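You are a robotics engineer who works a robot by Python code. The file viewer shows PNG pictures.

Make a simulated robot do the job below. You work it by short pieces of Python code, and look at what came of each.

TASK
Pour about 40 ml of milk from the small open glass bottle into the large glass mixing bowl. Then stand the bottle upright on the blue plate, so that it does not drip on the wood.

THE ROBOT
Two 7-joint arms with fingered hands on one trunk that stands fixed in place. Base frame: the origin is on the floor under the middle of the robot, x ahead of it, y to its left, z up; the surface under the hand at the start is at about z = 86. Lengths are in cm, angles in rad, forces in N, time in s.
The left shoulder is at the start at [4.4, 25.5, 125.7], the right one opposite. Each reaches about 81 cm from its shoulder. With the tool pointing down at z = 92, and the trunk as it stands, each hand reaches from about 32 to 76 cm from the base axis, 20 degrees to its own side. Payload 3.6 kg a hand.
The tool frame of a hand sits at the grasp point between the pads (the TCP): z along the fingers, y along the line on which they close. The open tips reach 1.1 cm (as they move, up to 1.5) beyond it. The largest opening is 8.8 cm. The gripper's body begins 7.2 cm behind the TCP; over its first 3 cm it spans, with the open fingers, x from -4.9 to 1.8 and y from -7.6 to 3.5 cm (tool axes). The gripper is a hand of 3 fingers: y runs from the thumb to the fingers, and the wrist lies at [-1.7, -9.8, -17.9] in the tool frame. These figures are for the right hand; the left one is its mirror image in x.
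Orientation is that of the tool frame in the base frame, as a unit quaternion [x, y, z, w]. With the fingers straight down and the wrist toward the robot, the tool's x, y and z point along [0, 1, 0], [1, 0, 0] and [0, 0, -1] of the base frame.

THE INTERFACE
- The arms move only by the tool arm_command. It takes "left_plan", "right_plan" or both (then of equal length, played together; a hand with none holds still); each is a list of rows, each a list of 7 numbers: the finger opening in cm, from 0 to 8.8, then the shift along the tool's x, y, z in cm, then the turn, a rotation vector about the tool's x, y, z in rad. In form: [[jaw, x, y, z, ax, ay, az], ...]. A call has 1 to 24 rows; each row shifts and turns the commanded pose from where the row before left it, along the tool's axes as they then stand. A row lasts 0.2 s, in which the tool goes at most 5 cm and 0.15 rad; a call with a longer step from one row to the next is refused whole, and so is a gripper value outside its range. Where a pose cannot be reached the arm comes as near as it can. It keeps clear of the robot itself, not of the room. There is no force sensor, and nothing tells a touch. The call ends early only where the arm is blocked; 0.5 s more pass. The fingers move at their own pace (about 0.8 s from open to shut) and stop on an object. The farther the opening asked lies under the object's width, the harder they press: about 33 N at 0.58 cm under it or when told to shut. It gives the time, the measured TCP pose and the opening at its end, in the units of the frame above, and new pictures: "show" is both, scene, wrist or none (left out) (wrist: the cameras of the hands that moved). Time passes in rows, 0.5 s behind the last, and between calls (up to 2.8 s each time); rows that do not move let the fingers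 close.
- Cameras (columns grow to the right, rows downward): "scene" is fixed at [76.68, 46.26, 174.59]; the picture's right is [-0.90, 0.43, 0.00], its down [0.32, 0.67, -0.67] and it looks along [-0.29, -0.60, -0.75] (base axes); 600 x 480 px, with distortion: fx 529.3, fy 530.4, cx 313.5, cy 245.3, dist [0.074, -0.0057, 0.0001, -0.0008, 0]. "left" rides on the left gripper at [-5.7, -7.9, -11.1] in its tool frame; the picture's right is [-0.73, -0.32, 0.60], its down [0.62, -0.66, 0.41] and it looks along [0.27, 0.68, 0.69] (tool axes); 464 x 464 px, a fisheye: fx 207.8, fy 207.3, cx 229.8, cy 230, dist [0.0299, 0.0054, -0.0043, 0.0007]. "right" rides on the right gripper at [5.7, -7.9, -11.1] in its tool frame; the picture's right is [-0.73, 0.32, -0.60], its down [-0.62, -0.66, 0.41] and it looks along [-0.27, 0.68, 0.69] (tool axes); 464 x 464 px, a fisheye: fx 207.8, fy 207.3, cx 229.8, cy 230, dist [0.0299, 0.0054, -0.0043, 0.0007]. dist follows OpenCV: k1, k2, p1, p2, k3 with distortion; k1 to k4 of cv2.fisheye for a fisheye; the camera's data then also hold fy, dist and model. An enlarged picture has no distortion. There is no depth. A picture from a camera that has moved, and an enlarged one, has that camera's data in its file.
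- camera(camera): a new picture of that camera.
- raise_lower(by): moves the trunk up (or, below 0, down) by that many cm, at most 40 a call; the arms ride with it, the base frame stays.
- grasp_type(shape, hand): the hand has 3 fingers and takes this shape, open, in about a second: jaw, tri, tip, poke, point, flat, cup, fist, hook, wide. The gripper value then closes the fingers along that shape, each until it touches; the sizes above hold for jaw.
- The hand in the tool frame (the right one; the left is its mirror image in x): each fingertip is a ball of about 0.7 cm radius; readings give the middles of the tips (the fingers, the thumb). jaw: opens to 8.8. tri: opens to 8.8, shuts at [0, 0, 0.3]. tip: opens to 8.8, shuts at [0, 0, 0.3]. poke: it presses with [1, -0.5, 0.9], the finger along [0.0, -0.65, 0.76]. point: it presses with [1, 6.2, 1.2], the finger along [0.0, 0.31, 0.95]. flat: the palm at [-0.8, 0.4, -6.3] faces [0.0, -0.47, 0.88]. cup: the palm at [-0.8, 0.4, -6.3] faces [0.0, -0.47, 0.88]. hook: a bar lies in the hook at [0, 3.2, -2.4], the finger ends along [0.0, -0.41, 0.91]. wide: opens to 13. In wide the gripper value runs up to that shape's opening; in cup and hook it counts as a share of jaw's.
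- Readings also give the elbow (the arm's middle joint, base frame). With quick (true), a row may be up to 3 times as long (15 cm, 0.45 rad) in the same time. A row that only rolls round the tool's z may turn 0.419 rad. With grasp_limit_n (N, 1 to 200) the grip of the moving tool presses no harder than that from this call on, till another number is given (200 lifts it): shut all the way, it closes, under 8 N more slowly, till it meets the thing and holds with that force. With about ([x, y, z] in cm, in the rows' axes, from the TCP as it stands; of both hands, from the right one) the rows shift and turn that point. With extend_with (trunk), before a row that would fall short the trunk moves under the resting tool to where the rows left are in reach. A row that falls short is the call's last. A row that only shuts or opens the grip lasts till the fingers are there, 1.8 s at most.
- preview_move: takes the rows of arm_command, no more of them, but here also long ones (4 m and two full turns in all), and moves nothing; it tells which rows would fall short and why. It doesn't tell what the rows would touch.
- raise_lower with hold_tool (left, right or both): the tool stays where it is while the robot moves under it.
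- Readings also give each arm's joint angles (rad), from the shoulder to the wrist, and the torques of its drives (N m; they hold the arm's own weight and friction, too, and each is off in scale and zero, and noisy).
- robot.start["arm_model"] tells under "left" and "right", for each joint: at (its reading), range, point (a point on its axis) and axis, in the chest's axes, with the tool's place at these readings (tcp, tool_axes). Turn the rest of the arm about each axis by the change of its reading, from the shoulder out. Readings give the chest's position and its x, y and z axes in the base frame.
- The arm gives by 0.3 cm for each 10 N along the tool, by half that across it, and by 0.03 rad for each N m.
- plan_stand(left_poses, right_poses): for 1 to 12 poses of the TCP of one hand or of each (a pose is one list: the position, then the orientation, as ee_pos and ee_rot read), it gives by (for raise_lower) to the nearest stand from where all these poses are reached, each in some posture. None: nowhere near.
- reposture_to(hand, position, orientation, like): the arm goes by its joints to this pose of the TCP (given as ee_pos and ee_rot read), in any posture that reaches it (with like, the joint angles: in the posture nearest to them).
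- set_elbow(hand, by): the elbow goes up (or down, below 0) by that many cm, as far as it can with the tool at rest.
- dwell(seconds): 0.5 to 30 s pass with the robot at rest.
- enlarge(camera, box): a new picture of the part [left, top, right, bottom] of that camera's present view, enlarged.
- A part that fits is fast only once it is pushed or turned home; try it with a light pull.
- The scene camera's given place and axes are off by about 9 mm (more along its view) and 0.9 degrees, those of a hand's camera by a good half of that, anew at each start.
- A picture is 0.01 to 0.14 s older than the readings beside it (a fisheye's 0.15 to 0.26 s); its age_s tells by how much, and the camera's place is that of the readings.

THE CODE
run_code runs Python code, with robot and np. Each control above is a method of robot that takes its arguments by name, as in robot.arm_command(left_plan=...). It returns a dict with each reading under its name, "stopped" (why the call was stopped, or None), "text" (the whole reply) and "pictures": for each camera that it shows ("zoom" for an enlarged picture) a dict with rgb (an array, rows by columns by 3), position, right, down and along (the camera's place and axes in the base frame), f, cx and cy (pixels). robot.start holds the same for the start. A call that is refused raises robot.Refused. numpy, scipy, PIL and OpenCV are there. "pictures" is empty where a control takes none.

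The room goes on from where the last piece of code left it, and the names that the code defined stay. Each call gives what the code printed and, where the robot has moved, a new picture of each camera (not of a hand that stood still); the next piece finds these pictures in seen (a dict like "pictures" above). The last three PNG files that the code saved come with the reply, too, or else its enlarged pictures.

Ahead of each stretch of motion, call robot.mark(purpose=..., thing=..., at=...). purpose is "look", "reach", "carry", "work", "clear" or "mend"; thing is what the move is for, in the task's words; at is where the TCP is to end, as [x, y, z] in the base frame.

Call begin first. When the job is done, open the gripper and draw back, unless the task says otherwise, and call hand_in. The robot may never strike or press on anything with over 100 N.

Request:
begin()

```text
The code runs in /workdir/runs/start0.
time: 0.0
left_ee_pos: [48.97, 13.16, 124.11]
left_ee_rot: [0.707, 0.707, -0.001, 0.0]
left_width: 8.78
left_shape: jaw
left_fingertips: [[-1.04, 5.11, 0.31], [1.01, 5.09, 0.27], [-0.06, -5.15, 0.09]]
left_joint angles: [1.527, 0.456, -0.869, 1.908, 0.983, -2.016, 1.072]
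left_joint torques: [13.83, 0.32, 4.41, -0.31, -0.64, 0.23, -0.04]
left_elbow: [33.5, 37.11, 124.68]
right_ee_pos: [47.73, -29.54, 129.44]
right_ee_rot: [0.707, 0.707, 0.0, -0.001]
right_width: 8.78
right_shape: jaw
right_fingertips: [[1.01, 5.03, 0.28], [-0.98, 5.09, 0.3], [-0.05, -5.08, 0.1]]
right_joint angles: [1.525, 0.812, -0.627, 1.883, 1.164, -2.014, 0.737]
right_joint torques: [14.8, 0.9, 6.17, -0.07, -0.37, 0.4, 0.09]
right_elbow: [27.3, -47.05, 125.64]
trunk travel left (down, up): [-40.0, 35.7]
chest position: [2.84, -0.04, 125.8]
chest axes: [[0.9978, -0.0002, -0.0664], [0.0002, 1.0, 0.0005], [0.0664, -0.0005, 0.9978]]
at 0 s; pictures: scene, right, left
```

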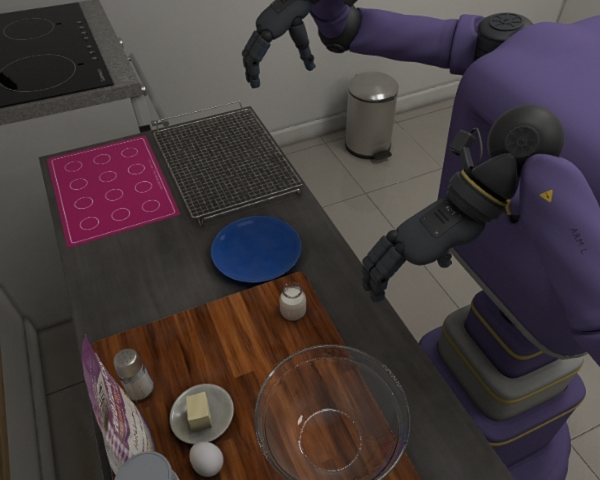

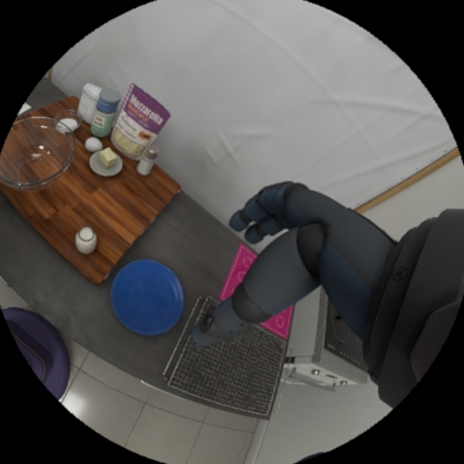

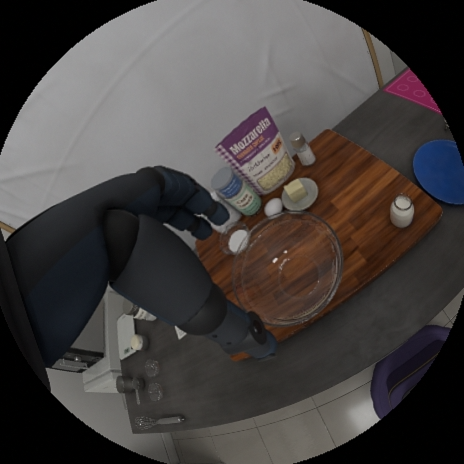

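```python
from PIL import Image
import pickle
print(robot.start.keys())
for k,v in robot.start['pictures'].items():
    print(k,{a:(b if a!='rgb' else b.shape) for a,b in v.items()})
print(robot.start['arm_model'])
z1=robot.enlarge(camera='scene',box=[255,265,335,335])['pictures']['zoom']
z2=robot.enlarge(camera='left',box=[370,180,434,244])['pictures']['zoom']
z3=robot.enlarge(camera='right',box=[55,208,119,272])['pictures']['zoom']
for z in (z1,z2,z3): print({a:(b if a!='rgb' else b.shape) for a,b in z.items()})
```

```text
dict_keys(['stopped', 'text', 'time', 'left_ee_pos', 'left_ee_rot', 'left_width', 'left_shape', 'left_fingertips', 'left_joint angles', 'left_joint torques', 'left_elbow', 'right_ee_pos', 'right_ee_rot', 'right_width', 'right_shape', 'right_fingertips', 'right_joint angles', 'right_joint torques', 'right_elbow', 'trunk travel left (down, up)', 'chest position', 'chest axes', 'pictures', 'arm_model'])
scene {'position': array([ 76.68,  46.26, 174.59]), 'right': array([-0.9028,  0.4301,  0.    ]), 'down': array([ 0.3205,  0.6728, -0.6668]), 'along': array([-0.2868, -0.602 , -0.7453]), 'f': 529.3, 'cx': 313.5, 'cy': 245.3, 'fy': 530.4, 'dist': array([ 0.074 , -0.0057,  0.0001, -0.0008,  0.    ]), 'model': 'radial', 'age_s': 0.077, 'rgb': (480, 600, 3)}
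right {'position': array([ 39.94, -23.63, 140.66]), 'right': array([ 0.3197, -0.7345,  0.5986]), 'down': array([-0.6656, -0.6237, -0.4098]), 'along': array([ 0.6744, -0.2674, -0.6882]), 'f': 207.8, 'cx': 229.8, 'cy': 230.0, 'fy': 207.3, 'dist': array([ 0.0299,  0.0054, -0.0043,  0.0007]), 'model': 'fisheye', 'age_s': 0.216, 'rgb': (464, 464, 3)}
left {'position': array([ 41.07,   7.36, 135.27]), 'right': array([-0.3198, -0.7341, -0.5989]), 'down': array([-0.6651,  0.6242, -0.41  ]), 'along': array([ 0.6749,  0.2672, -0.6878]), 'f': 207.8, 'cx': 229.8, 'cy': 230.0, 'fy': 207.3, 'dist': array([ 0.0299,  0.0054, -0.0043,  0.0007]), 'model': 'fisheye', 'age_s': 0.213, 'rgb': (464, 464, 3)}
{'left': {'at': [1.52786, 0.45501, -0.86848, 1.90764, 0.98262, -2.01638, 1.07181], 'range': [[-1.15192, 2.96706], [-0.40143, 2.56563], [-2.56563, 2.56563], [0.03491, 2.51327], [-2.86234, 2.86234], [-2.00713, 2.00713], [-3.00197, 3.00197]], 'point': [[1.59, 18.72, 0.06], [1.59, 25.52, 0.05], [10.0, 29.63, -0.28], [30.65, 37.23, 0.78], [33.87, 30.48, 6.9], [34.73, 14.97, 18.82], [38.34, 14.97, 14.67]], 'axis': [[0.0, -1.0, 0.0005], [0.0398, 0.0005, 0.9992], [-0.8976, -0.4394, 0.0359], [0.2533, -0.5807, -0.7737], [-0.0439, 0.7921, -0.6088], [-0.6635, -0.4787, -0.575], [-0.655, 0.0003, 0.7556]], 'slides': [False, False, False, False, False, False, False], 'tcp': [45.72, 13.29, 1.64], 'tool_axes': [[0.0, 1.0, -0.0003], [0.9977, 0.0, 0.0684], [0.0684, -0.0003, -0.9977]]}, 'right': {'at': [1.52612, 0.81105, -0.62588, 1.88356, 1.16344, -2.01481, 0.7367], 'range': [[-1.15192, 2.96706], [-0.40143, 2.56563], [-2.56563, 2.56563], [0.03491, 2.51327], [-2.86234, 2.86234], [-2.00713, 2.00713], [-3.00197, 3.00197]], 'point': [[1.59, -18.6, 0.08], [1.59, -25.4, 0.08], [8.03, -32.19, -0.19], [24.4, -46.85,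 1.51], [28.78, -42.9, 9.16], [33.17, -31.0, 24.09], [36.77, -31.01, 19.93]], 'axis': [[0.0, -1.0, 0.0005], [-0.0416, -0.0005, -0.9991], [0.6881, -0.725, -0.0283], [-0.5628, -0.5579, 0.6099], [0.224, 0.6073, 0.7622], [0.5076, -0.7403, 0.4407], [0.6551, -0.0006, -0.7556]], 'slides': [False, False, False, False, False, False, False], 'tcp': [44.15, -29.34, 6.9], 'tool_axes': [[0.0, 1.0, -0.0008], [0.9977, 0.0, 0.0684], [0.0684, -0.0008, -0.9977]]}}
{'position': array([ 76.68,  46.26, 174.59]), 'right': array([-0.9028,  0.4301,  0.    ]), 'down': array([ 0.3205,  0.6728, -0.6668]), 'along': array([-0.2868, -0.602 , -0.7453]), 'f': 3635.4, 'cx': 426.7, 'cy': -135.0, 'age_s': 0.077, 'rgb': (479, 600, 3)}
{'position': array([ 41.07,   7.36, 135.27]), 'right': array([-0.3198, -0.7341, -0.5989]), 'down': array([-0.6651,  0.6242, -0.41  ]), 'along': array([ 0.6749,  0.2672, -0.6878]), 'f': 695.2, 'cx': -546.7, 'cy': 321.9, 'age_s': 0.213, 'rgb': (464, 464, 3)}
{'position': array([ 39.94, -23.63, 140.66]), 'right': array([ 0.3197, -0.7345,  0.5986]), 'down': array([-0.6656, -0.6237, -0.4098]), 'along': array([ 0.6744, -0.2674, -0.6882]), 'f': 904.1, 'cx': 992.1, 'cy': 174.1, 'age_s': 0.216, 'rgb': (464, 464, 3)}
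at 0 s; pictures: 002_zoom.png, 003_zoom.png, 004_zoom.png
```

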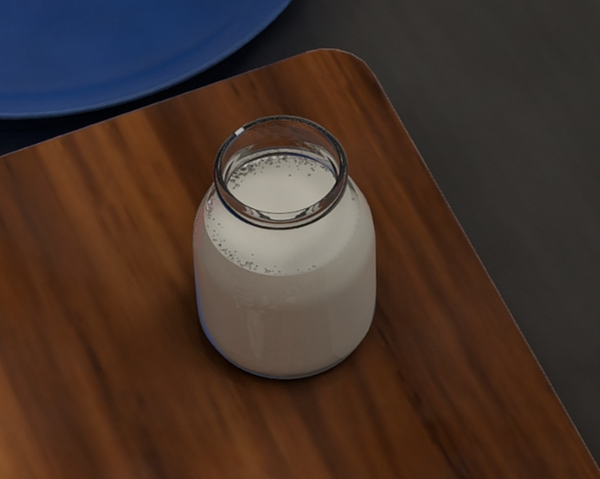

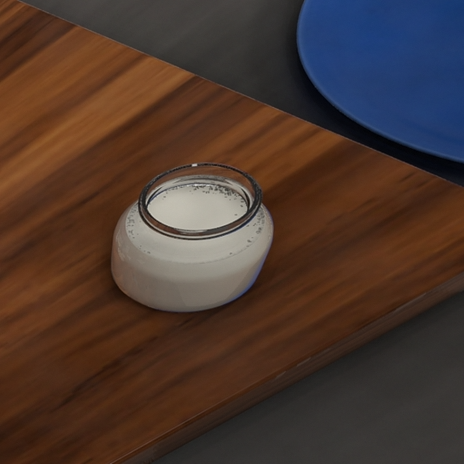

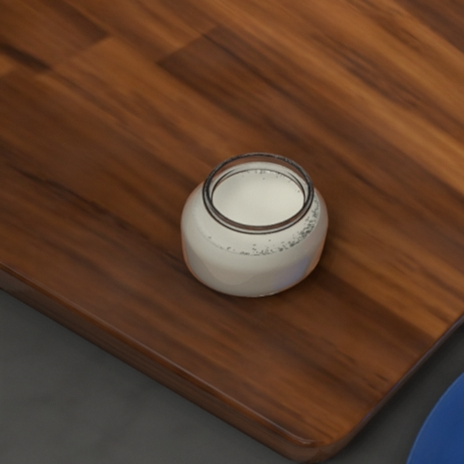

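```python
import cv2, os
from scipy.spatial.transform import Rotation as R
from scipy.optimize import least_squares
def Rc(p): return np.array([p['right'],p['down'],p['along']],float)
def proj(p,X):
    X=np.atleast_2d(np.array(X,float)); c=(X-p['position'])@Rc(p).T
    fy=p.get('fy',p['f']); m=p.get('model')
    if m=='fisheye':
        r=np.hypot(c[:,0],c[:,1]); th=np.arctan2(r,c[:,2]); k=p['dist']
        td=th*(1+k[0]*th**2+k[1]*th**4+k[2]*th**6+k[3]*th**8)
        x=td*c[:,0]/r; y=td*c[:,1]/r
    else:
        x=c[:,0]/c[:,2]; y=c[:,1]/c[:,2]
        if m=='radial':
            k1,k2,p1,p2,k3=p['dist']; r2=x*x+y*y; s=1+k1*r2+k2*r2**2+k3*r2**3
            x,y=x*s+2*p1*x*y+p2*(r2+2*x*x), y*s+p1*(r2+2*y*y)+2*p2*x*y
    return np.stack([p['f']*x+p['cx'],fy*y+p['cy']],1)
def ray(p,uv):
    uv=np.atleast_2d(np.array(uv,float)); fy=p.get('fy',p['f']); m=p.get('model')
    K=np.array([[p['f'],0,p['cx']],[0,fy,p['cy']],[0,0,1]])
    if m=='fisheye':
        x=(uv[:,0]-p['cx'])/p['f']; y=(uv[:,1]-p['cy'])/fy; td=np.hypot(x,y); th=td.copy(); k=p['dist']
        for _ in range(30): th=td/(1+k[0]*th**2+k[1]*th**4+k[2]*th**6+k[3]*th**8)
        d=np.stack([np.sin(th)*x/td,np.sin(th)*y/td,np.cos(th)],1)
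    else:
        n=cv2.undistortPoints(uv[:,None,:],K,np.array(p['dist']) if m=='radial' else None)[:,0]
        d=np.c_[n,np.ones(len(n))]
    d=d@Rc(p); return d/np.linalg.norm(d,axis=1)[:,None]
def onz(p,uv,z):
    d=ray(p,uv); t=(z-p['position'][2])/d[:,2]; return p['position']+d*t[:,None]
def tri(*obs):
    A=np.zeros((3,3));b=np.zeros(3);L=[]
    for p,uv in obs:
        d=ray(p,uv)[0];M=np.eye(3)-np.outer(d,d);A+=M;b+=M@p['position'];L.append((M,p['position']))
    X=np.linalg.solve(A,b);return X,[round(float(np.linalg.norm(M@(X-o))),2) for M,o in L]
np.set_printoptions(precision=2,suppress=True)
S0=robot.start['pictures']
X,e=tri((z1,[281,171]),(z2,[200,201]),(z3,[258,193]));print('mouth',X,e)
print(tri((z2,[200,201]),(z3,[258,193])))
print(tri((z1,[281,171]),(z3,[258,193])))
print(tri((z1,[281,171]),(z2,[200,201])))
zb1=robot.enlarge(camera='scene',box=[240,330,430,480])['pictures']['zoom']
zb2=robot.enlarge(camera='left',box=[220,200,355,335])['pictures']['zoom']
zb3=robot.enlarge(camera='scene',box=[195,200,335,312])['pictures']['zoom']
print(os.listdir('.'))
```

```text
mouth [ 54.92 -11.32  95.1 ] [1.58, 1.27, 0.47]
(array([ 54.78, -11.9 ,  96.75]), [0.04, 0.04])
(array([ 54.93, -10.77,  94.14]), [0.88, 0.88])
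(array([ 54.68, -11.18,  95.15]), [1.42, 1.42])
['now.json', '.link', '.new', '.mark', '.shown', 'printed.txt', 'pics']
at 0 s; pictures: 005_zoom.png, 006_zoom.png, 007_zoom.png
```

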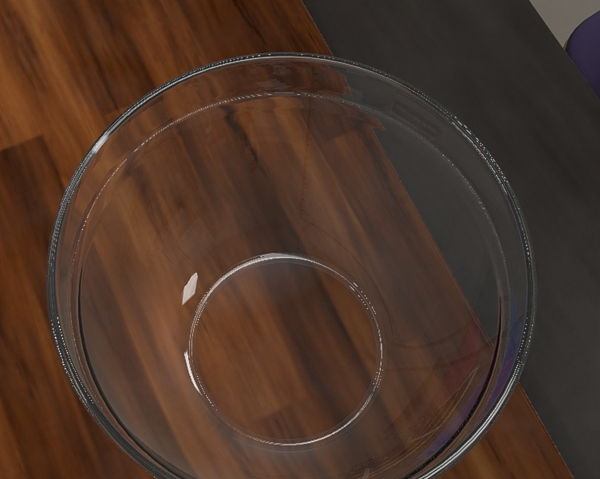

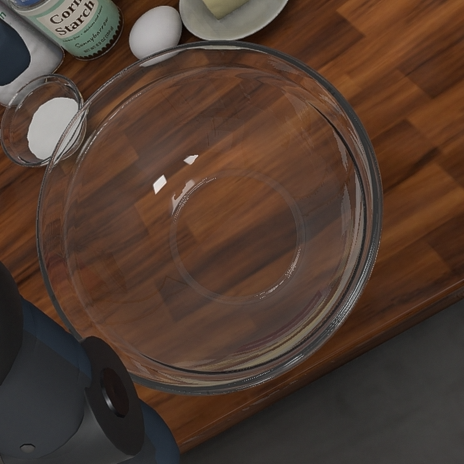

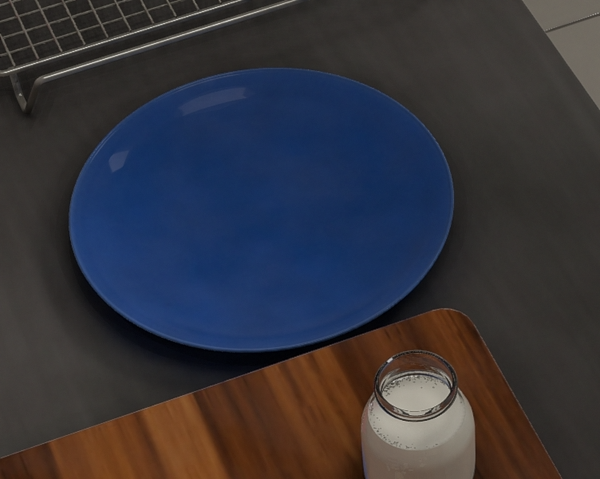

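```python
def tiles(cam,boxes): return [robot.enlarge(camera=cam,box=list(map(int,b)))['pictures']['zoom'] for b in boxes]
T0={}
T0['scene']=tiles('scene',[[x,y,x+200,y+160] for x in (40,230) for y in (100,210,320)])
T0['left']=tiles('left',[[x,y,x+110,y+110] for x,y in [(200,100),(280,110),(345,140),(230,190),(310,190),(354,60),(230,270)]])
T0['right']=tiles('right',[[x,y,x+110,y+110] for x,y in [(5,100),(85,80),(20,180),(90,160),(95,240),(190,235),(160,310)]])
def ortho(ps,z,x0=35,x1=100,y0=-75,y1=45,res=0.08):
    xs=np.arange(x1,x0,-res); ys=np.arange(y1,y0,-res)
    Y,Xx=np.meshgrid(ys,xs); P=np.c_[Xx.ravel(),Y.ravel(),np.full(Xx.size,z)]
    out=np.zeros(Xx.shape+(3,),np.uint8); best=np.zeros(Xx.shape)
    for p in ps:
        uv=proj(p,P).reshape(Xx.shape+(2,)).astype(np.float32); h,w=p['rgb'].shape[:2]
        m=np.minimum(np.minimum(uv[...,0],w-1-uv[...,0]),np.minimum(uv[...,1],h-1-uv[...,1]))
        m[((P-p['position'])@p['along']).reshape(Xx.shape)<=0]=-1
        im=cv2.remap(np.ascontiguousarray(p['rgb']),uv[...,0],uv[...,1],cv2.INTER_LINEAR)
        s=m>best; out[s]=im[s]; best[s]=m[s]
    return out,(lambda uv: np.c_[x1-res*uv[:,1],y1-res*uv[:,0],np.full(len(uv),z)])
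O={}
for k in T0:
    O[k]=ortho(T0[k],88.5); Image.fromarray(O[k][0]).save(f'o_{k}.png')
```

```text
at 0 s; pictures: o_scene.png, o_left.png, o_right.png
```

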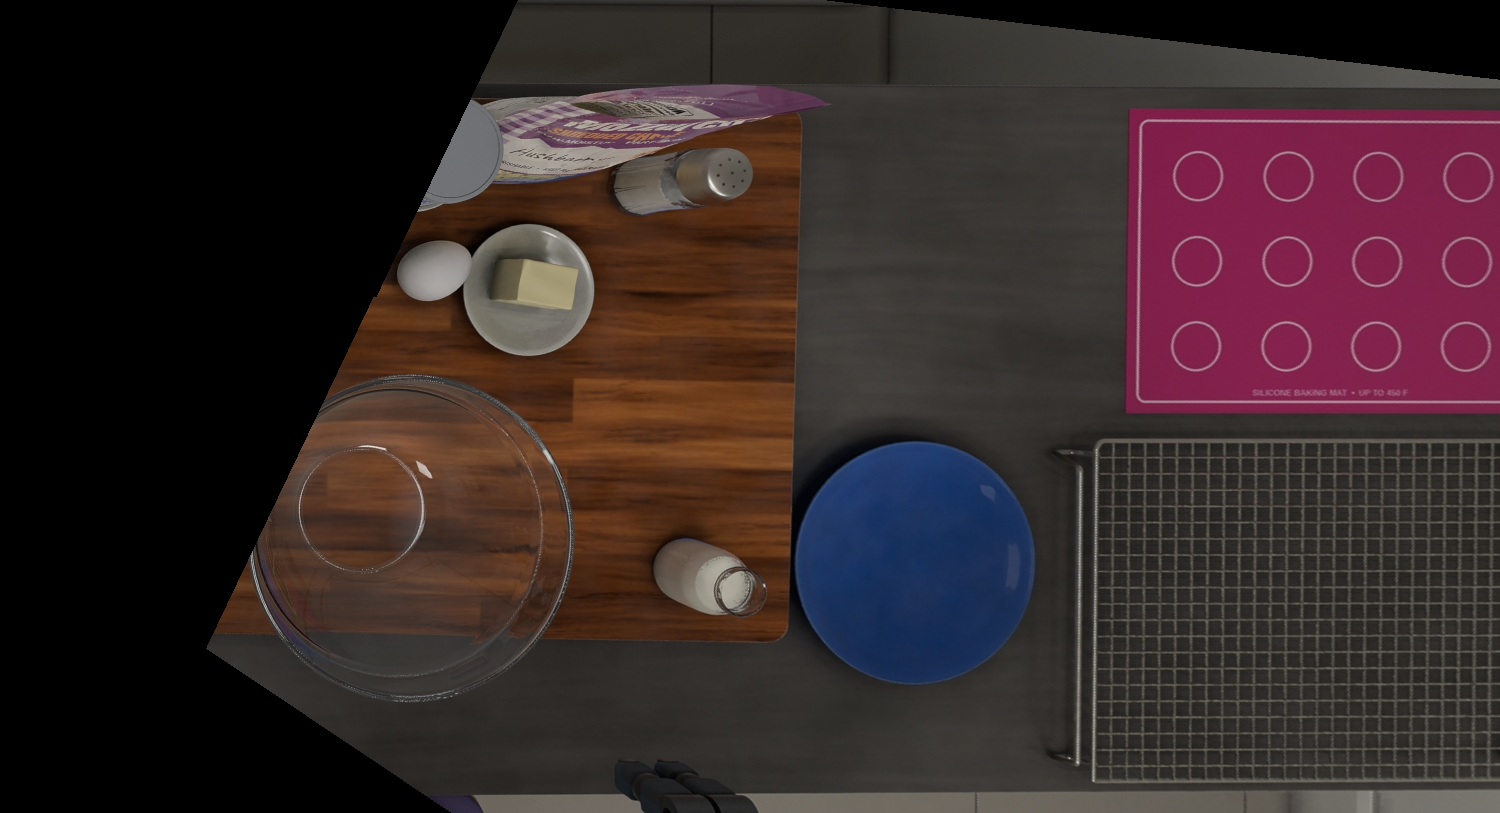

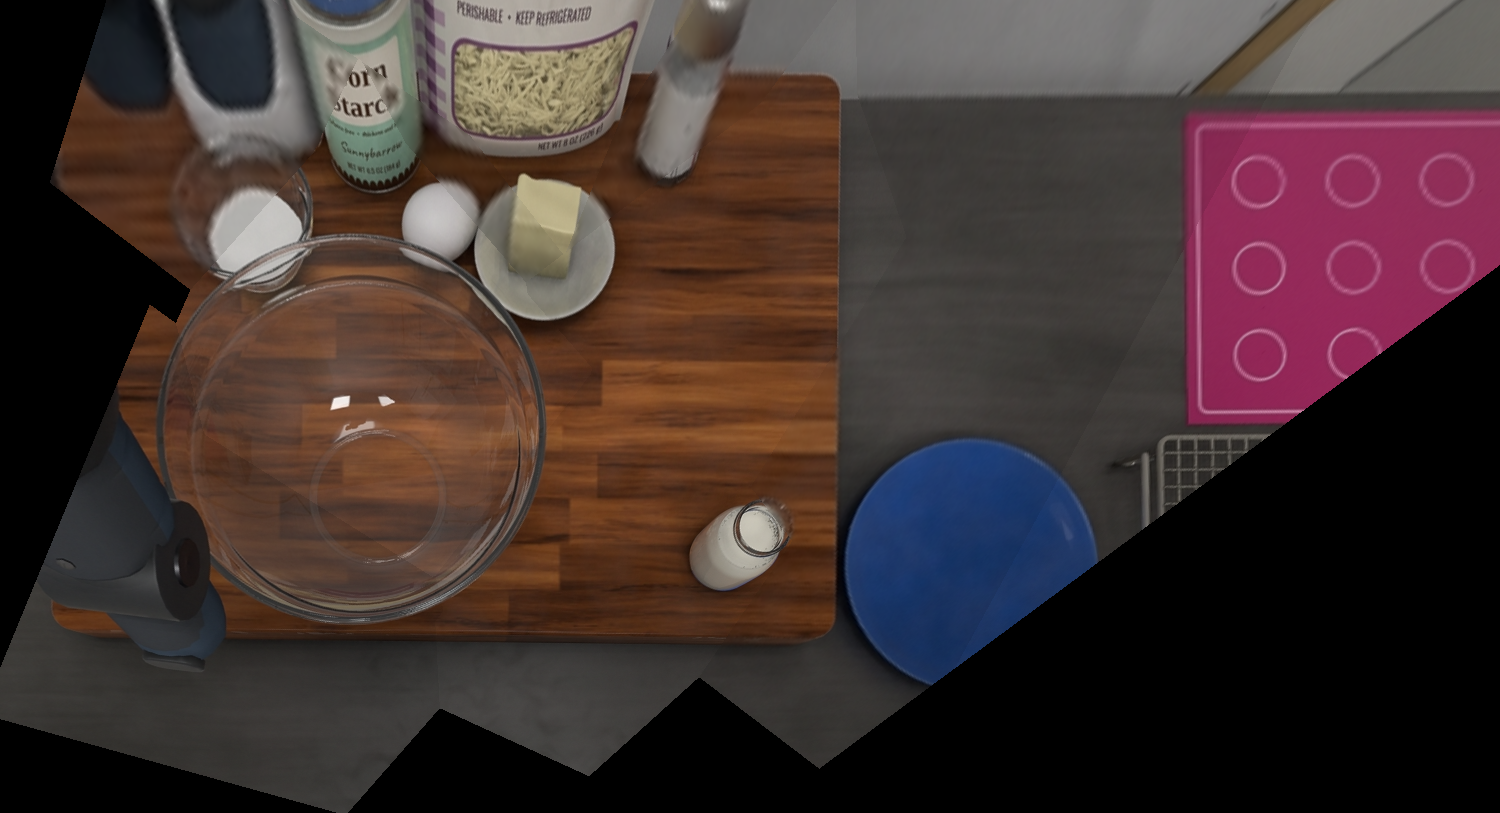

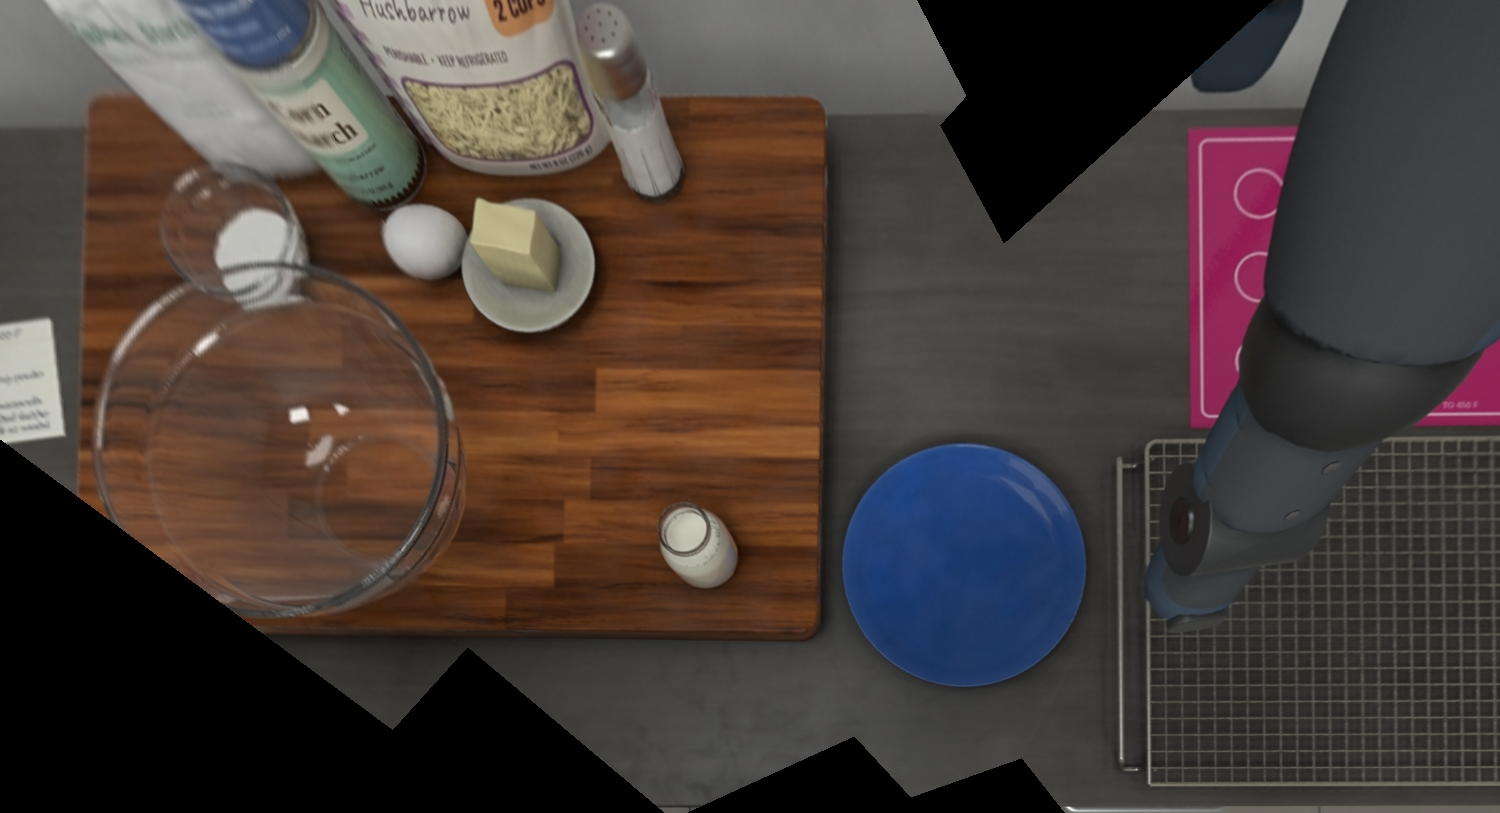

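```python
def corr(p,e):
    # e: rotvec (camera axes), shift (camera axes)
    q=dict(p); M=Rc(p); u,_,vt=np.linalg.svd(M); M=u@vt
    q['position']=p['position']+e[3:]@M
    M2=R.from_rotvec(e[:3]).as_matrix().T@M
    q['right'],q['down'],q['along']=M2; return q
def dircam(p,X):
    c=(np.atleast_2d(X)-p['position'])@Rc(p).T; return c/np.linalg.norm(c,axis=1)[:,None]
man=[('b',{'scene':(574,379),'left':(602,360),'right':(596,369)}),
('b',{'left':(598,496),'right':(591,499)}),('b',{'left':(560,587),'right':(555,585)}),
('b',{'scene':(795,383),'left':(838,361),'right':(822,371)}),
('c',{'scene':(1198,176),'left':(1259,181),'right':(1259,194)}),('c',{'scene':(1378,177),'left':(1446,180)}),
('c',{'scene':(1196,346),'left':(1260,354)}),('c',{'scene':(1129,109),'left':(1185,113),'right':(1188,128)}),
('c',{'scene':(1126,412),'left':(1188,424),'right':(1191,426)}),('f',{'scene':(915,563),'left':(972,563),'right':(964,565)}),
('f',{'scene':(529,289),'left':(545,250),'right':(528,265)})]
# obs: list of (kind,[(camname,pic,dir in camera axes)],X0)
obs=[]
for kd,d in man:
    L=[(k,S0[k],dircam(S0[k],O[k][1](np.array([uv],float)))[0]) for k,uv in d.items()]
    obs.append((kd,L,O[L[0][0]][1](np.array([list(d.values())[0]],float))[0]))
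obs.append(('f',[(k,S0[k],(ray(z,uv)@Rc(z).T)[0]) for k,z,uv in [('scene',z1,[281,171]),('left',z2,[200,201]),('right',z3,[258,193])]],np.array([55,-11.5,96.])))
cams=['scene','left','right']
def BA(obs,sig=0.001,x0=None,verbose=True):
    def unpack(x): return {k:x[6*i:6*i+6] for i,k in enumerate(cams)},x[18],x[19]
    def pts(x):
        E,zb,zc=unpack(x); cache={}; res=[];P=[]
        for kd,L,_ in obs:
            A=np.zeros((3,3));b=np.zeros(3);rs=[]
            for k,p,d in L:
                if id(p) not in cache: cache[id(p)]=corr(p,E[k])
                q=cache[id(p)]; w=d@Rc(q); dist=np.linalg.norm(_-q['position'])
                M=(np.eye(3)-np.outer(w,w))/dist; A+=M.T@M;b+=M.T@M@q['position'];rs.append((M,q['position']))
            if kd=='f': X=np.linalg.solve(A,b)
            elif kd=='k': X=_
            else:
                z=zb if kd=='b' else zc; X=np.r_[np.linalg.solve(A[:2,:2],b[:2]-A[:2,2]*z),z]
            P.append(X); res+= [M@(X-o)/(sig if kd!='k' else 0.004) for M,o in rs]
        return np.concatenate(res),P
    def f(x):
        E,zb,zc=unpack(x); r,_=pts(x); r=np.sign(r)*np.sqrt(2*(np.sqrt(1+r*r)-1))
        pr=np.r_[E['scene'][:3]/0.01,E['scene'][3:]/[.6,.6,1.0],E['left'][:3]/0.006,E['left'][3:]/.35,E['right'][:3]/0.006,E['right'][3:]/.35,(zc-86)/0.6]
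        return np.r_[r,pr]
    s=least_squares(f,np.r_[np.zeros(18),88.5,86] if x0 is None else x0,x_scale=np.r_[np.tile([.01]*3+[1]*3,3),1,1])
    E,zb,zc=unpack(s.x); r,P=pts(s.x); sd=np.sqrt(np.diag(np.linalg.inv(s.jac.T@s.jac)))
    if verbose:
        for i,k in enumerate(cams): print(k,np.degrees(E[k][:3]),E[k][3:],'sd',np.degrees(sd[6*i:6*i+3]),sd[6*i+3:6*i+6])
        print('zb',zb,'zc',zc,sd[18:],'rms',np.sqrt(np.mean(r**2)),'med',np.median(abs(r)))
    return s.x,E,zb,zc,P
xb,E,zb,zc,P=BA(obs)
print(np.array(P))
```

```text
scene [ 0.93 -0.36 -0.51] [-0.49 -0.53 -0.17] sd [0.25 0.25 0.25] [0.42 0.46 0.72]
left [-0.17 -0.08  0.09] [0.39 0.12 0.81] sd [0.21 0.22 0.19] [0.27 0.25 0.25]
right [ 0.34 -0.03  0.14] [ 0.12 -0.09 -0.8 ] sd [0.25 0.23 0.21] [0.3  0.28 0.25]
zb 90.00224025315141 zc 86.19486977311708 [0.41 0.47] rms 0.4214238400657916 med 0.19285031738211988
[[ 69.89  -2.46  90.  ]
 [ 59.59  -2.15  90.  ]
 [ 52.73   0.7   90.  ]
 [ 69.76 -20.33  90.  ]
 [ 87.   -57.13  86.19]
 [ 87.11 -72.46  86.19]
 [ 72.81 -57.26  86.19]
 [ 92.59 -51.1   86.19]
 [ 67.19 -51.37  86.19]
 [ 54.93 -31.84  88.37]
 [ 76.93   2.09  91.61]
 [ 54.78 -11.31  96.71]]
at 0 s; pictures: none, as the robot has not moved
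```

```python
def patch(p,X,half=2.5,res=0.08,pad=0):
    n=int(half/res)+pad; g=np.arange(-n,n+1)*res
    Yy,Xx=np.meshgrid(X[1]-g,X[0]-g); Pp=np.c_[Xx.ravel(),Yy.ravel(),np.full(Xx.size,X[2])]
    if ((Pp-p['position'])@p['along']).min()<=0.5: return None
    uv=proj(p,Pp).reshape(Xx.shape+(2,)).astype(np.float32); h,w=p['rgb'].shape[:2]
    if uv.min()<0 or uv[...,0].max()>w-1 or uv[...,1].max()>h-1: return None
    if 'gray' not in p: p['gray']=cv2.cvtColor(np.ascontiguousarray(p['rgb']),cv2.COLOR_RGB2GRAY).astype(np.float32)
    im=cv2.remap(p['gray'],uv[...,0],uv[...,1],cv2.INTER_LINEAR); im=np.log(im+5)
    return cv2.GaussianBlur(im,(0,0),1.5)-cv2.GaussianBlur(im,(0,0),8)
def match(views,X,kd,res=0.08,half=2.0,pad=8,thr=0.8):
    # views: list of (camname, basepic, [corrected tiles])
    ref=None;L=[]
    for k,base,ts in views:
        for t in ts:
            a=patch(t,X,half,res,pad)
            if a is None: continue
            if ref is None:
                ref=a[pad:-pad,pad:-pad].copy(); gy,gx=np.gradient(ref); H=np.array([[np.sum(gx*gx),np.sum(gx*gy)],[np.sum(gx*gy),np.sum(gy*gy)]])
                ev=np.linalg.eigvalsh(H)
                if ev[0]/ev[1]<0.08: return None
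                L.append((k,base,dircam(t,X)[0])); break
            c=cv2.matchTemplate(a,ref,cv2.TM_CCOEFF_NORMED); i,j=np.unravel_index(c.argmax(),c.shape)
            if c.max()>thr and 0<i<2*pad and 0<j<2*pad:
                di=(c[i-1,j]-c[i+1,j])/(2*(c[i-1,j]-2*c[i,j]+c[i+1,j])); dj=(c[i,j-1]-c[i,j+1])/(2*(c[i,j-1]-2*c[i,j]+c[i,j+1]))
                L.append((k,base,dircam(t,X-res*np.array([i+di-pad,j+dj-pad,0]))[0]))
            break
    return (kd,L,np.array(X)) if len(L)>1 else None
def onboard(x,y):
    if not(50<x<89 and -17<y<38): return False
    for cx,cy,r in [(55,-12,7.5),(60,15,17),(77,2,9),(86,-9,7),(88,10,14),(80,10,6),(80,26,10)]:
        if np.hypot(x-cx,y-cy)<r: return False
    return True
views=[(k,S0[k],[corr(t,E[k]) for t in T0[k]]) for k in ('left','right','scene')]
auto=[]
for x in np.arange(51,89,2.5):
    for y in np.arange(-17,38,2.5):
        if onboard(x,y):
            m=match(views,np.array([x,y,zb]),'b')
            if m: auto.append(m)
nb=len(auto)
for x in np.arange(69,92,3.5):
    for y in np.arange(-75,-51,3.5):
        m=match(views,np.array([x,y,zc]),'c',thr=0.85)
        if m: auto.append(m)
print(nb,len(auto),[len(m[1]) for m in auto])
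obs0=auto+obs[-3:]
xb,E,zb,zc,P=BA(obs0,x0=xb); print(np.array(P[-3:]))
zt=[robot.enlarge(camera='scene',box=[350,225,470,321])['pictures']['zoom'],robot.enlarge(camera='scene',box=[220,0,340,96])['pictures']['zoom']]
def tipsW(r,h): return np.array(r[h+'_ee_pos'])+R.from_quat(r[h+'_ee_rot']).apply(np.array(r[h+'_fingertips']))
for z,h in zip(zt,('left','right')):
    im=np.ascontiguousarray(z['rgb']).copy(); q=corr(z,E['scene'])
    for X in tipsW(robot.start,h):
        u=proj(q,X)[0]; rr=0.7*z['f']/((X-q['position'])@q['along']); cv2.circle(im,tuple(np.round(u).astype(int)),int(rr),(0,255,0),1)
    Image.fromarray(im).save(f'tips_{h}.png')
ims=[]
for h in ('left','right'):
    im=np.ascontiguousarray(S0[h]['rgb']).copy(); im=cv2.resize(im,None,fx=2,fy=2,interpolation=cv2.INTER_CUBIC); im=(255*(im/255.)**0.6).astype(np.uint8);q=corr(S0[h],E[h])
    for X in tipsW(robot.start,h):
        for qq,col in((q,(0,255,0)),(S0[h],(255,0,0))):
            u=proj(qq,X)[0]*2+0.5; rr=2*0.7*207/np.linalg.norm(X-q['position']); cv2.circle(im,tuple(np.round(u).astype(int)),int(rr),col,1)
    ims.append(im[300:780,200:700])
Image.fromarray(np.hstack(ims)).save('tips_hand.png')
```

```text
9 41 [2, 2, 2, 2, 2, 3, 3, 2, 2, 2, 2, 2, 2, 2, 2, 2, 2, 2, 2, 2, 3, 2, 2, 2, 2, 2, 3, 2, 2, 2, 2, 2, 2, 3, 2, 2, 2, 2, 2, 3, 3]
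scene [ 0.97 -0.37 -0.49] [-0.46 -0.43 -0.01] sd [0.25 0.25 0.24] [0.41 0.46 0.71]
left [-0.15 -0.09  0.12] [0.37 0.12 0.8 ] sd [0.21 0.21 0.19] [0.27 0.25 0.25]
right [ 0.32 -0.08  0.14] [ 0.16 -0.08 -0.8 ] sd [0.24 0.24 0.21] [0.3  0.28 0.25]
zb 90.03242871428797 zc 86.17758838056609 [0.41 0.46] rms 0.21143216838660892 med 0.05575674044113757
[[ 54.91 -31.84  88.34]
 [ 76.9    2.1   91.65]
 [ 54.77 -11.3   96.7 ]]
at 0 s; pictures: tips_left.png, tips_right.png, tips_hand.png
```

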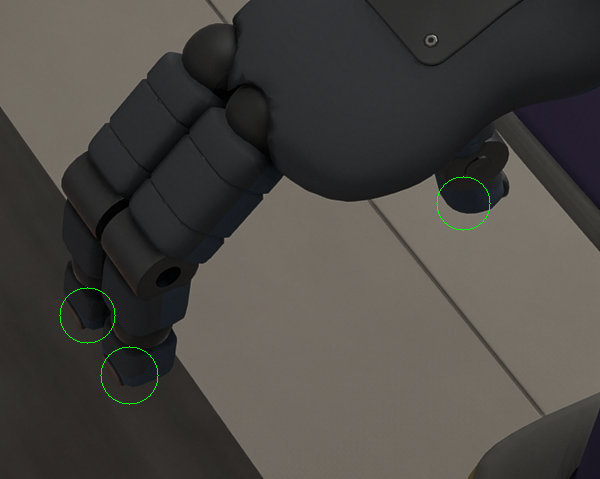

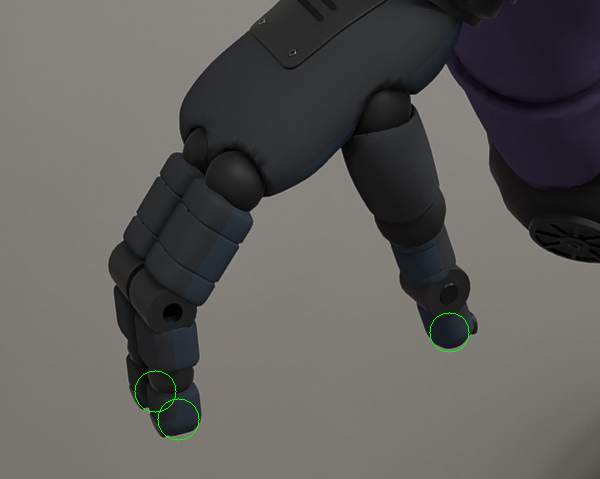

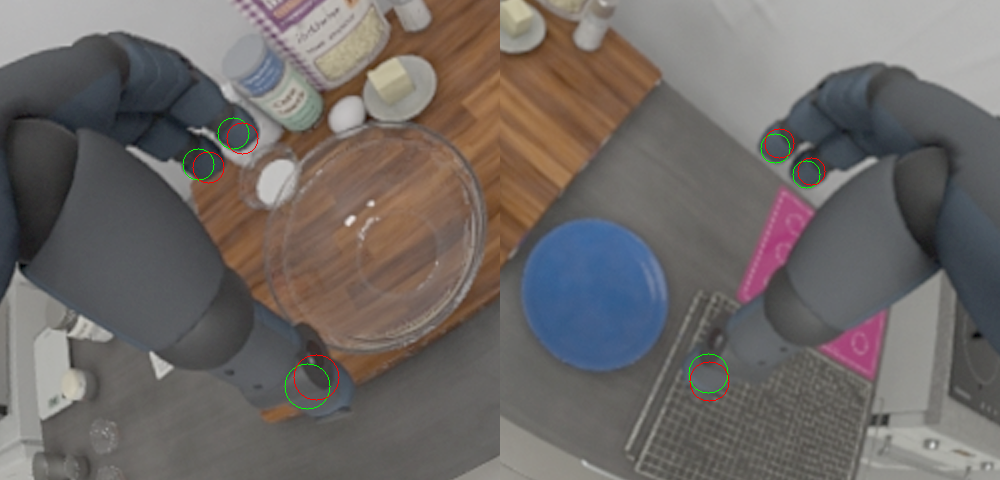

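```python
zs=robot.enlarge(camera='scene',box=[270,280,316,326])['pictures']['zoom']
zl=robot.enlarge(camera='left',box=[382,190,422,230])['pictures']['zoom']
zr=robot.enlarge(camera='right',box=[66,220,106,260])['pictures']['zoom']
def up(p,s,name,gam=0.8,grid=True):
    im=cv2.resize(np.ascontiguousarray(p['rgb']),None,fx=s,fy=s,interpolation=cv2.INTER_CUBIC); im=(255*(im/255.)**gam).astype(np.uint8)
    if name: Image.fromarray(im).save(name)
    return im
for p,n in((zs,'a'),(zl,'b'),(zr,'c')): up(p,2,n+'.png'); print(p['f'],p['rgb'].shape)
```

```text
5530.8 (479, 600, 3)
1139.5 (464, 464, 3)
1469.9 (464, 464, 3)
at 0 s; pictures: a.png, b.png, c.png
```

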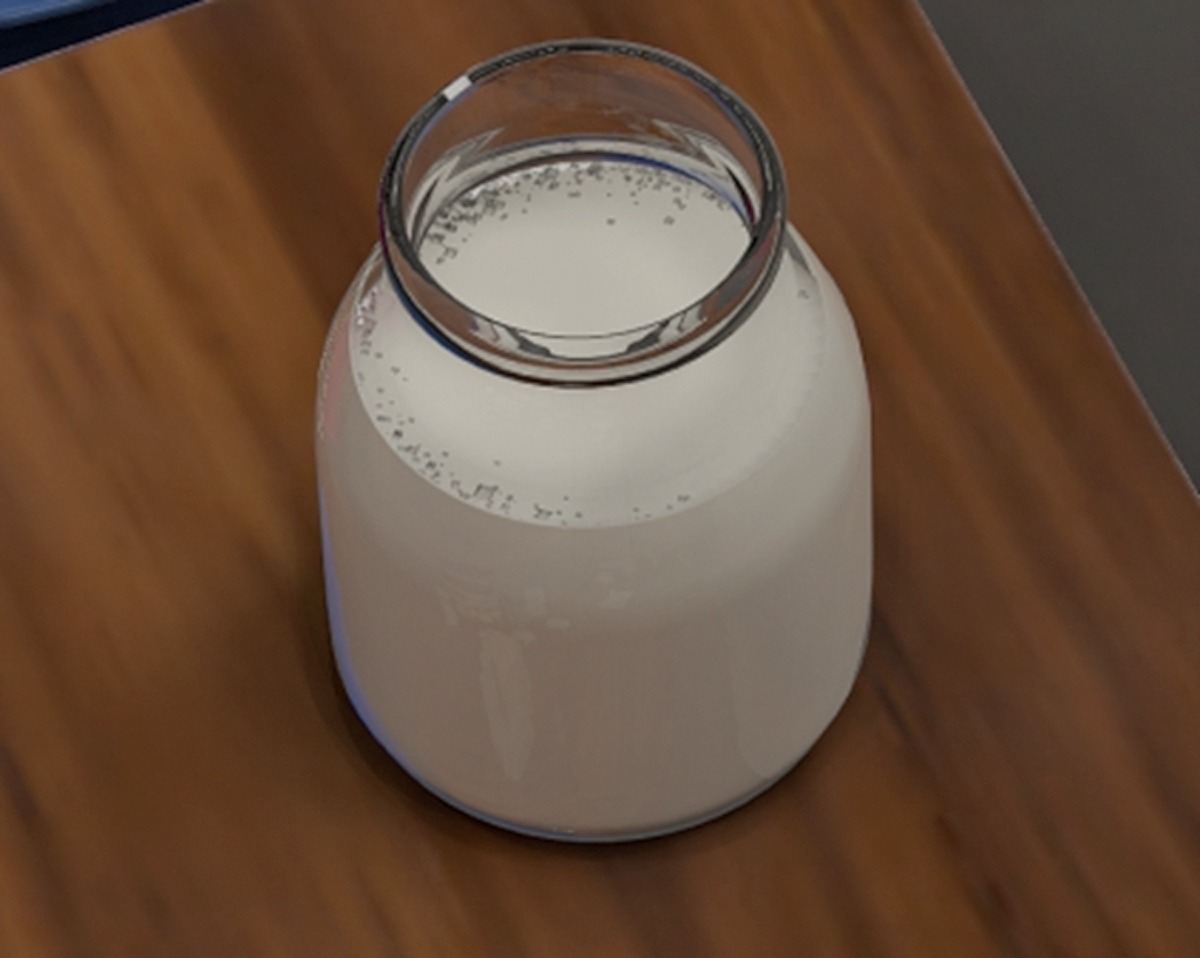

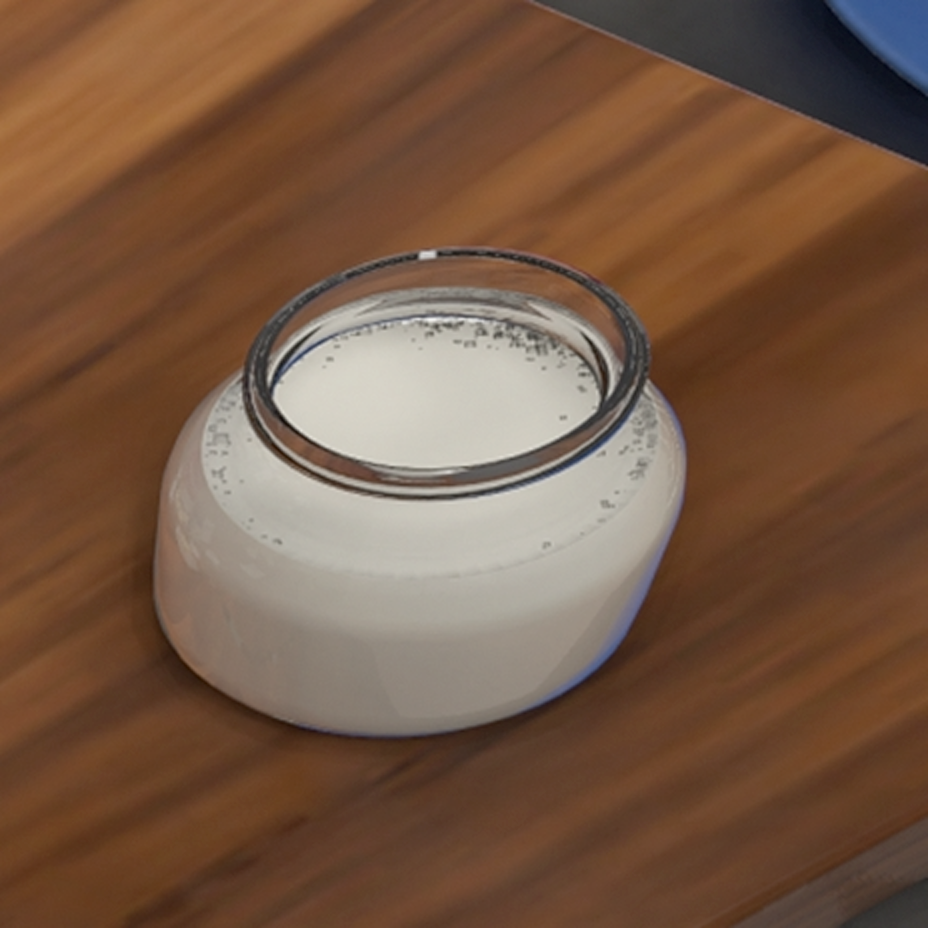

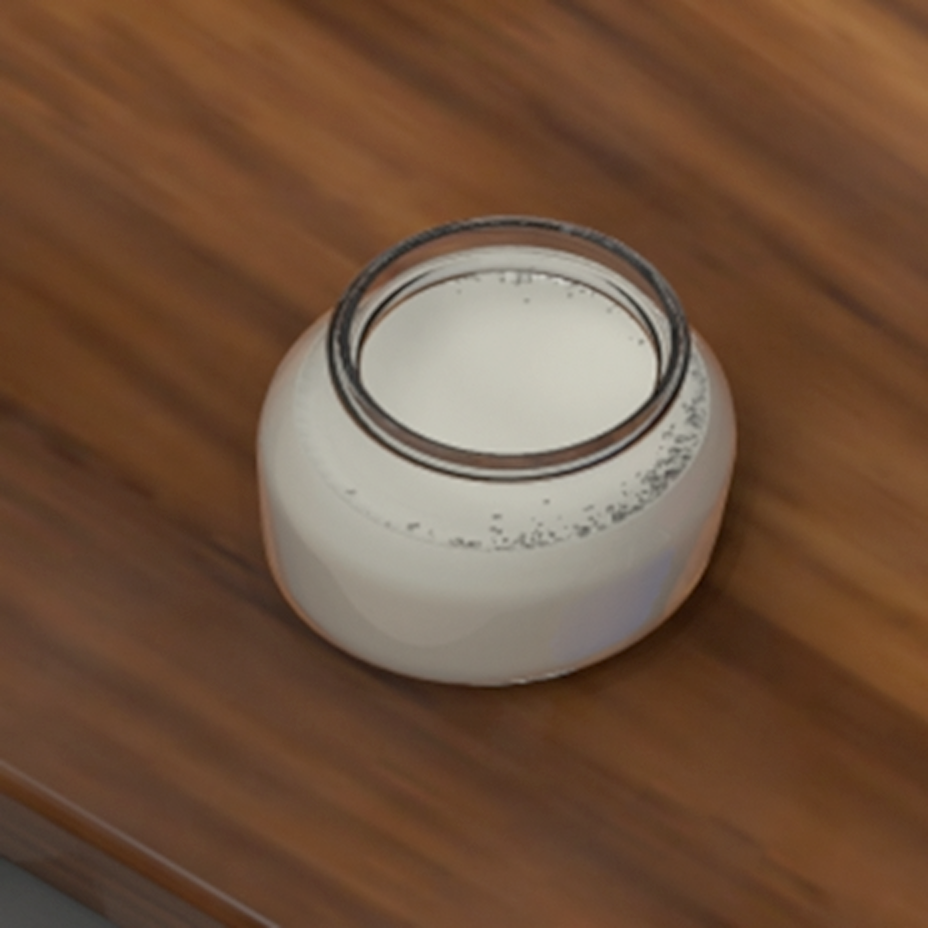

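```python
def h2(u): return (np.array(u,float)-0.5)/2
rim={'scene':[(585,38),(378,205),(790,210),(580,388),(455,79),(700,70),(430,325),(740,320)],
 'left':[(460,246),(242,385),(652,365),(430,499),(330,280),(580,272),(300,462),(570,462)],
 'right':[(520,215),(326,350),(692,345),(515,482),(400,248),(640,256),(380,438),(640,436)]}
sil={'scene':[(316,420),(322,540),(330,640),(345,690),(380,745),(450,805),(520,833),(600,843),(680,828),(760,790),(820,738),(855,690),(872,600),(872,500),(870,400),(855,330),(825,270),(793,228),(320,370),(338,315),(360,272),(380,243)],
 'left':[(240,370),(200,408),(172,450),(159,500),(153,580),(160,625),(195,675),(260,715),(380,739),(480,724),(570,686),(620,645),(655,580),(680,510),(687,460),(675,415),(652,381)],
 'right':[(332,310),(290,350),(265,400),(256,455),(260,520),(272,575),(310,630),(390,673),(480,688),(570,675),(650,637),(700,585),(722,525),(737,450),(730,390),(712,350),(690,320)]}
lev={'scene':[(352,360),(375,425),(430,485),(500,518),(575,528),(650,520),(720,492),(780,445)],
 'left':[(203,460),(222,510),(280,552),(350,572),(420,578),(500,568),(580,535),(635,485),(657,430)],
 'right':[(296,410),(315,470),(370,520),(440,546),(510,551),(580,540),(650,505),(695,450),(708,400)]}
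ZZ={'scene':zs,'left':zl,'right':zr}
def fitcirc(data,pics,x0,fix=None):
    def f(x):
        c=x if fix is None else np.r_[fix,x]
        return np.concatenate([np.linalg.norm(onz(pics[k],data[k],c[2])[:,:2]-c[:2],axis=1)-c[3] for k in data])
    s=least_squares(f,x0 if fix is None else x0[2:]); return s.x,np.sqrt(np.mean(s.fun**2))
ZC={k:corr(ZZ[k],E[k]) for k in ZZ}
cr,e=fitcirc({k:h2(v) for k,v in rim.items()},ZC,[54.8,-11.3,96.7,1.8]);print('rim',cr,e)
cl,e=fitcirc({k:h2(v) for k,v in lev.items()},ZC,[54.8,-11.3,95,2.1]);print('level',cl,e)
zz=np.arange(89.4,97,0.2)
for k in sil:
    # centre per camera from its own rim
    c,_=fitcirc({k:h2(rim[k])},ZC,cr) 
    cc=onz(ZC[k],proj(ZC[k],c[:3]),cr[2])[0][:2]
    pr=np.array([np.linalg.norm(onz(ZC[k],h2(sil[k]),z)[:,:2]-cc,axis=1).min() for z in zz]); print(k,cc,pr)
    print('  level',fitcirc({k:h2(lev[k])},ZC,cl,fix=cc))
print(zz-zb)
# bowl and plate
cb,e=fitcirc({'scene':[(290,52),(100,137),(48,290),(70,395),(130,470),(445,478),(520,375),(537,290),(500,172),(400,82)],'left':[(220,41),(100,90),(36,230),(55,310),(200,395),(300,363),(365,280),(383,200),(350,100)]},{'scene':corr(zb1,E['scene']),'left':corr(zb2,E['left'])},[58,15,100,12]);print('bowl rim',cb,e)
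cbb,e=fitcirc({'scene':[(280,254),(189,345),(290,444),(382,350),(215,285),(355,415)],'left':[(235,170),(170,238),(240,304),(304,235)]},{'scene':corr(zb1,E['scene']),'left':corr(zb2,E['left'])},[58,15,91,5]);print('bowl base',cbb,e)
zp=robot.enlarge(camera='right',box=[100,250,195,345])['pictures']['zoom']
```

```text
rim [ 54.84 -11.3   96.65   1.86] 0.0594879306141088
level [ 54.87 -11.3   94.76   2.12] 0.027405649711980562
scene [ 54.8  -11.26] [1.79 1.92 2.05 2.18 2.31 2.42 2.52 2.52 2.53 2.55 2.57 2.58 2.55 2.54
 2.53 2.54 2.55 2.57 2.59 2.57 2.54 2.53 2.52 2.48 2.43 2.36 2.29 2.2
 2.12 2.05 1.99 1.93 1.89 1.86 1.84 1.84 1.84 1.86]
  level (array([94.81,  2.16]), np.float64(0.015397483396804364))
left [ 54.82 -11.33] [2.02 2.11 2.19 2.26 2.34 2.41 2.49 2.53 2.54 2.55 2.56 2.57 2.57 2.57
 2.57 2.58 2.58 2.57 2.56 2.55 2.54 2.53 2.52 2.47 2.42 2.36 2.29 2.22
 2.16 2.1  2.05 2.   1.96 1.93 1.9  1.88 1.86 1.86]
  level (array([94.82,  2.12]), np.float64(0.03288719275492894))
right [ 54.9  -11.32] [2.18 2.25 2.31 2.38 2.44 2.5  2.53 2.54 2.54 2.54 2.54 2.55 2.55 2.56
 2.58 2.58 2.57 2.56 2.55 2.55 2.54 2.53 2.51 2.48 2.42 2.36 2.3  2.24
 2.19 2.14 2.09 2.05 2.   1.96 1.93 1.89 1.86 1.82]
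  level (array([94.78,  2.13]), np.float64(0.013629957428239555))
[-0.63 -0.43 -0.23 -0.03  0.17  0.37  0.57  0.77  0.97  1.17  1.37  1.57
  1.77  1.97  2.17  2.37  2.57  2.77  2.97  3.17  3.37  3.57  3.77  3.97
  4.17  4.37  4.57  4.77  4.97  5.17  5.37  5.57  5.77  5.97  6.17  6.37
  6.57  6.77]
bowl rim [59.48 14.63 99.8  11.57] 0.11517305717482745
bowl base [59.35 14.55 90.51  5.  ] 0.0775459882408585
at 0 s; pictures: 033_zoom.png
```

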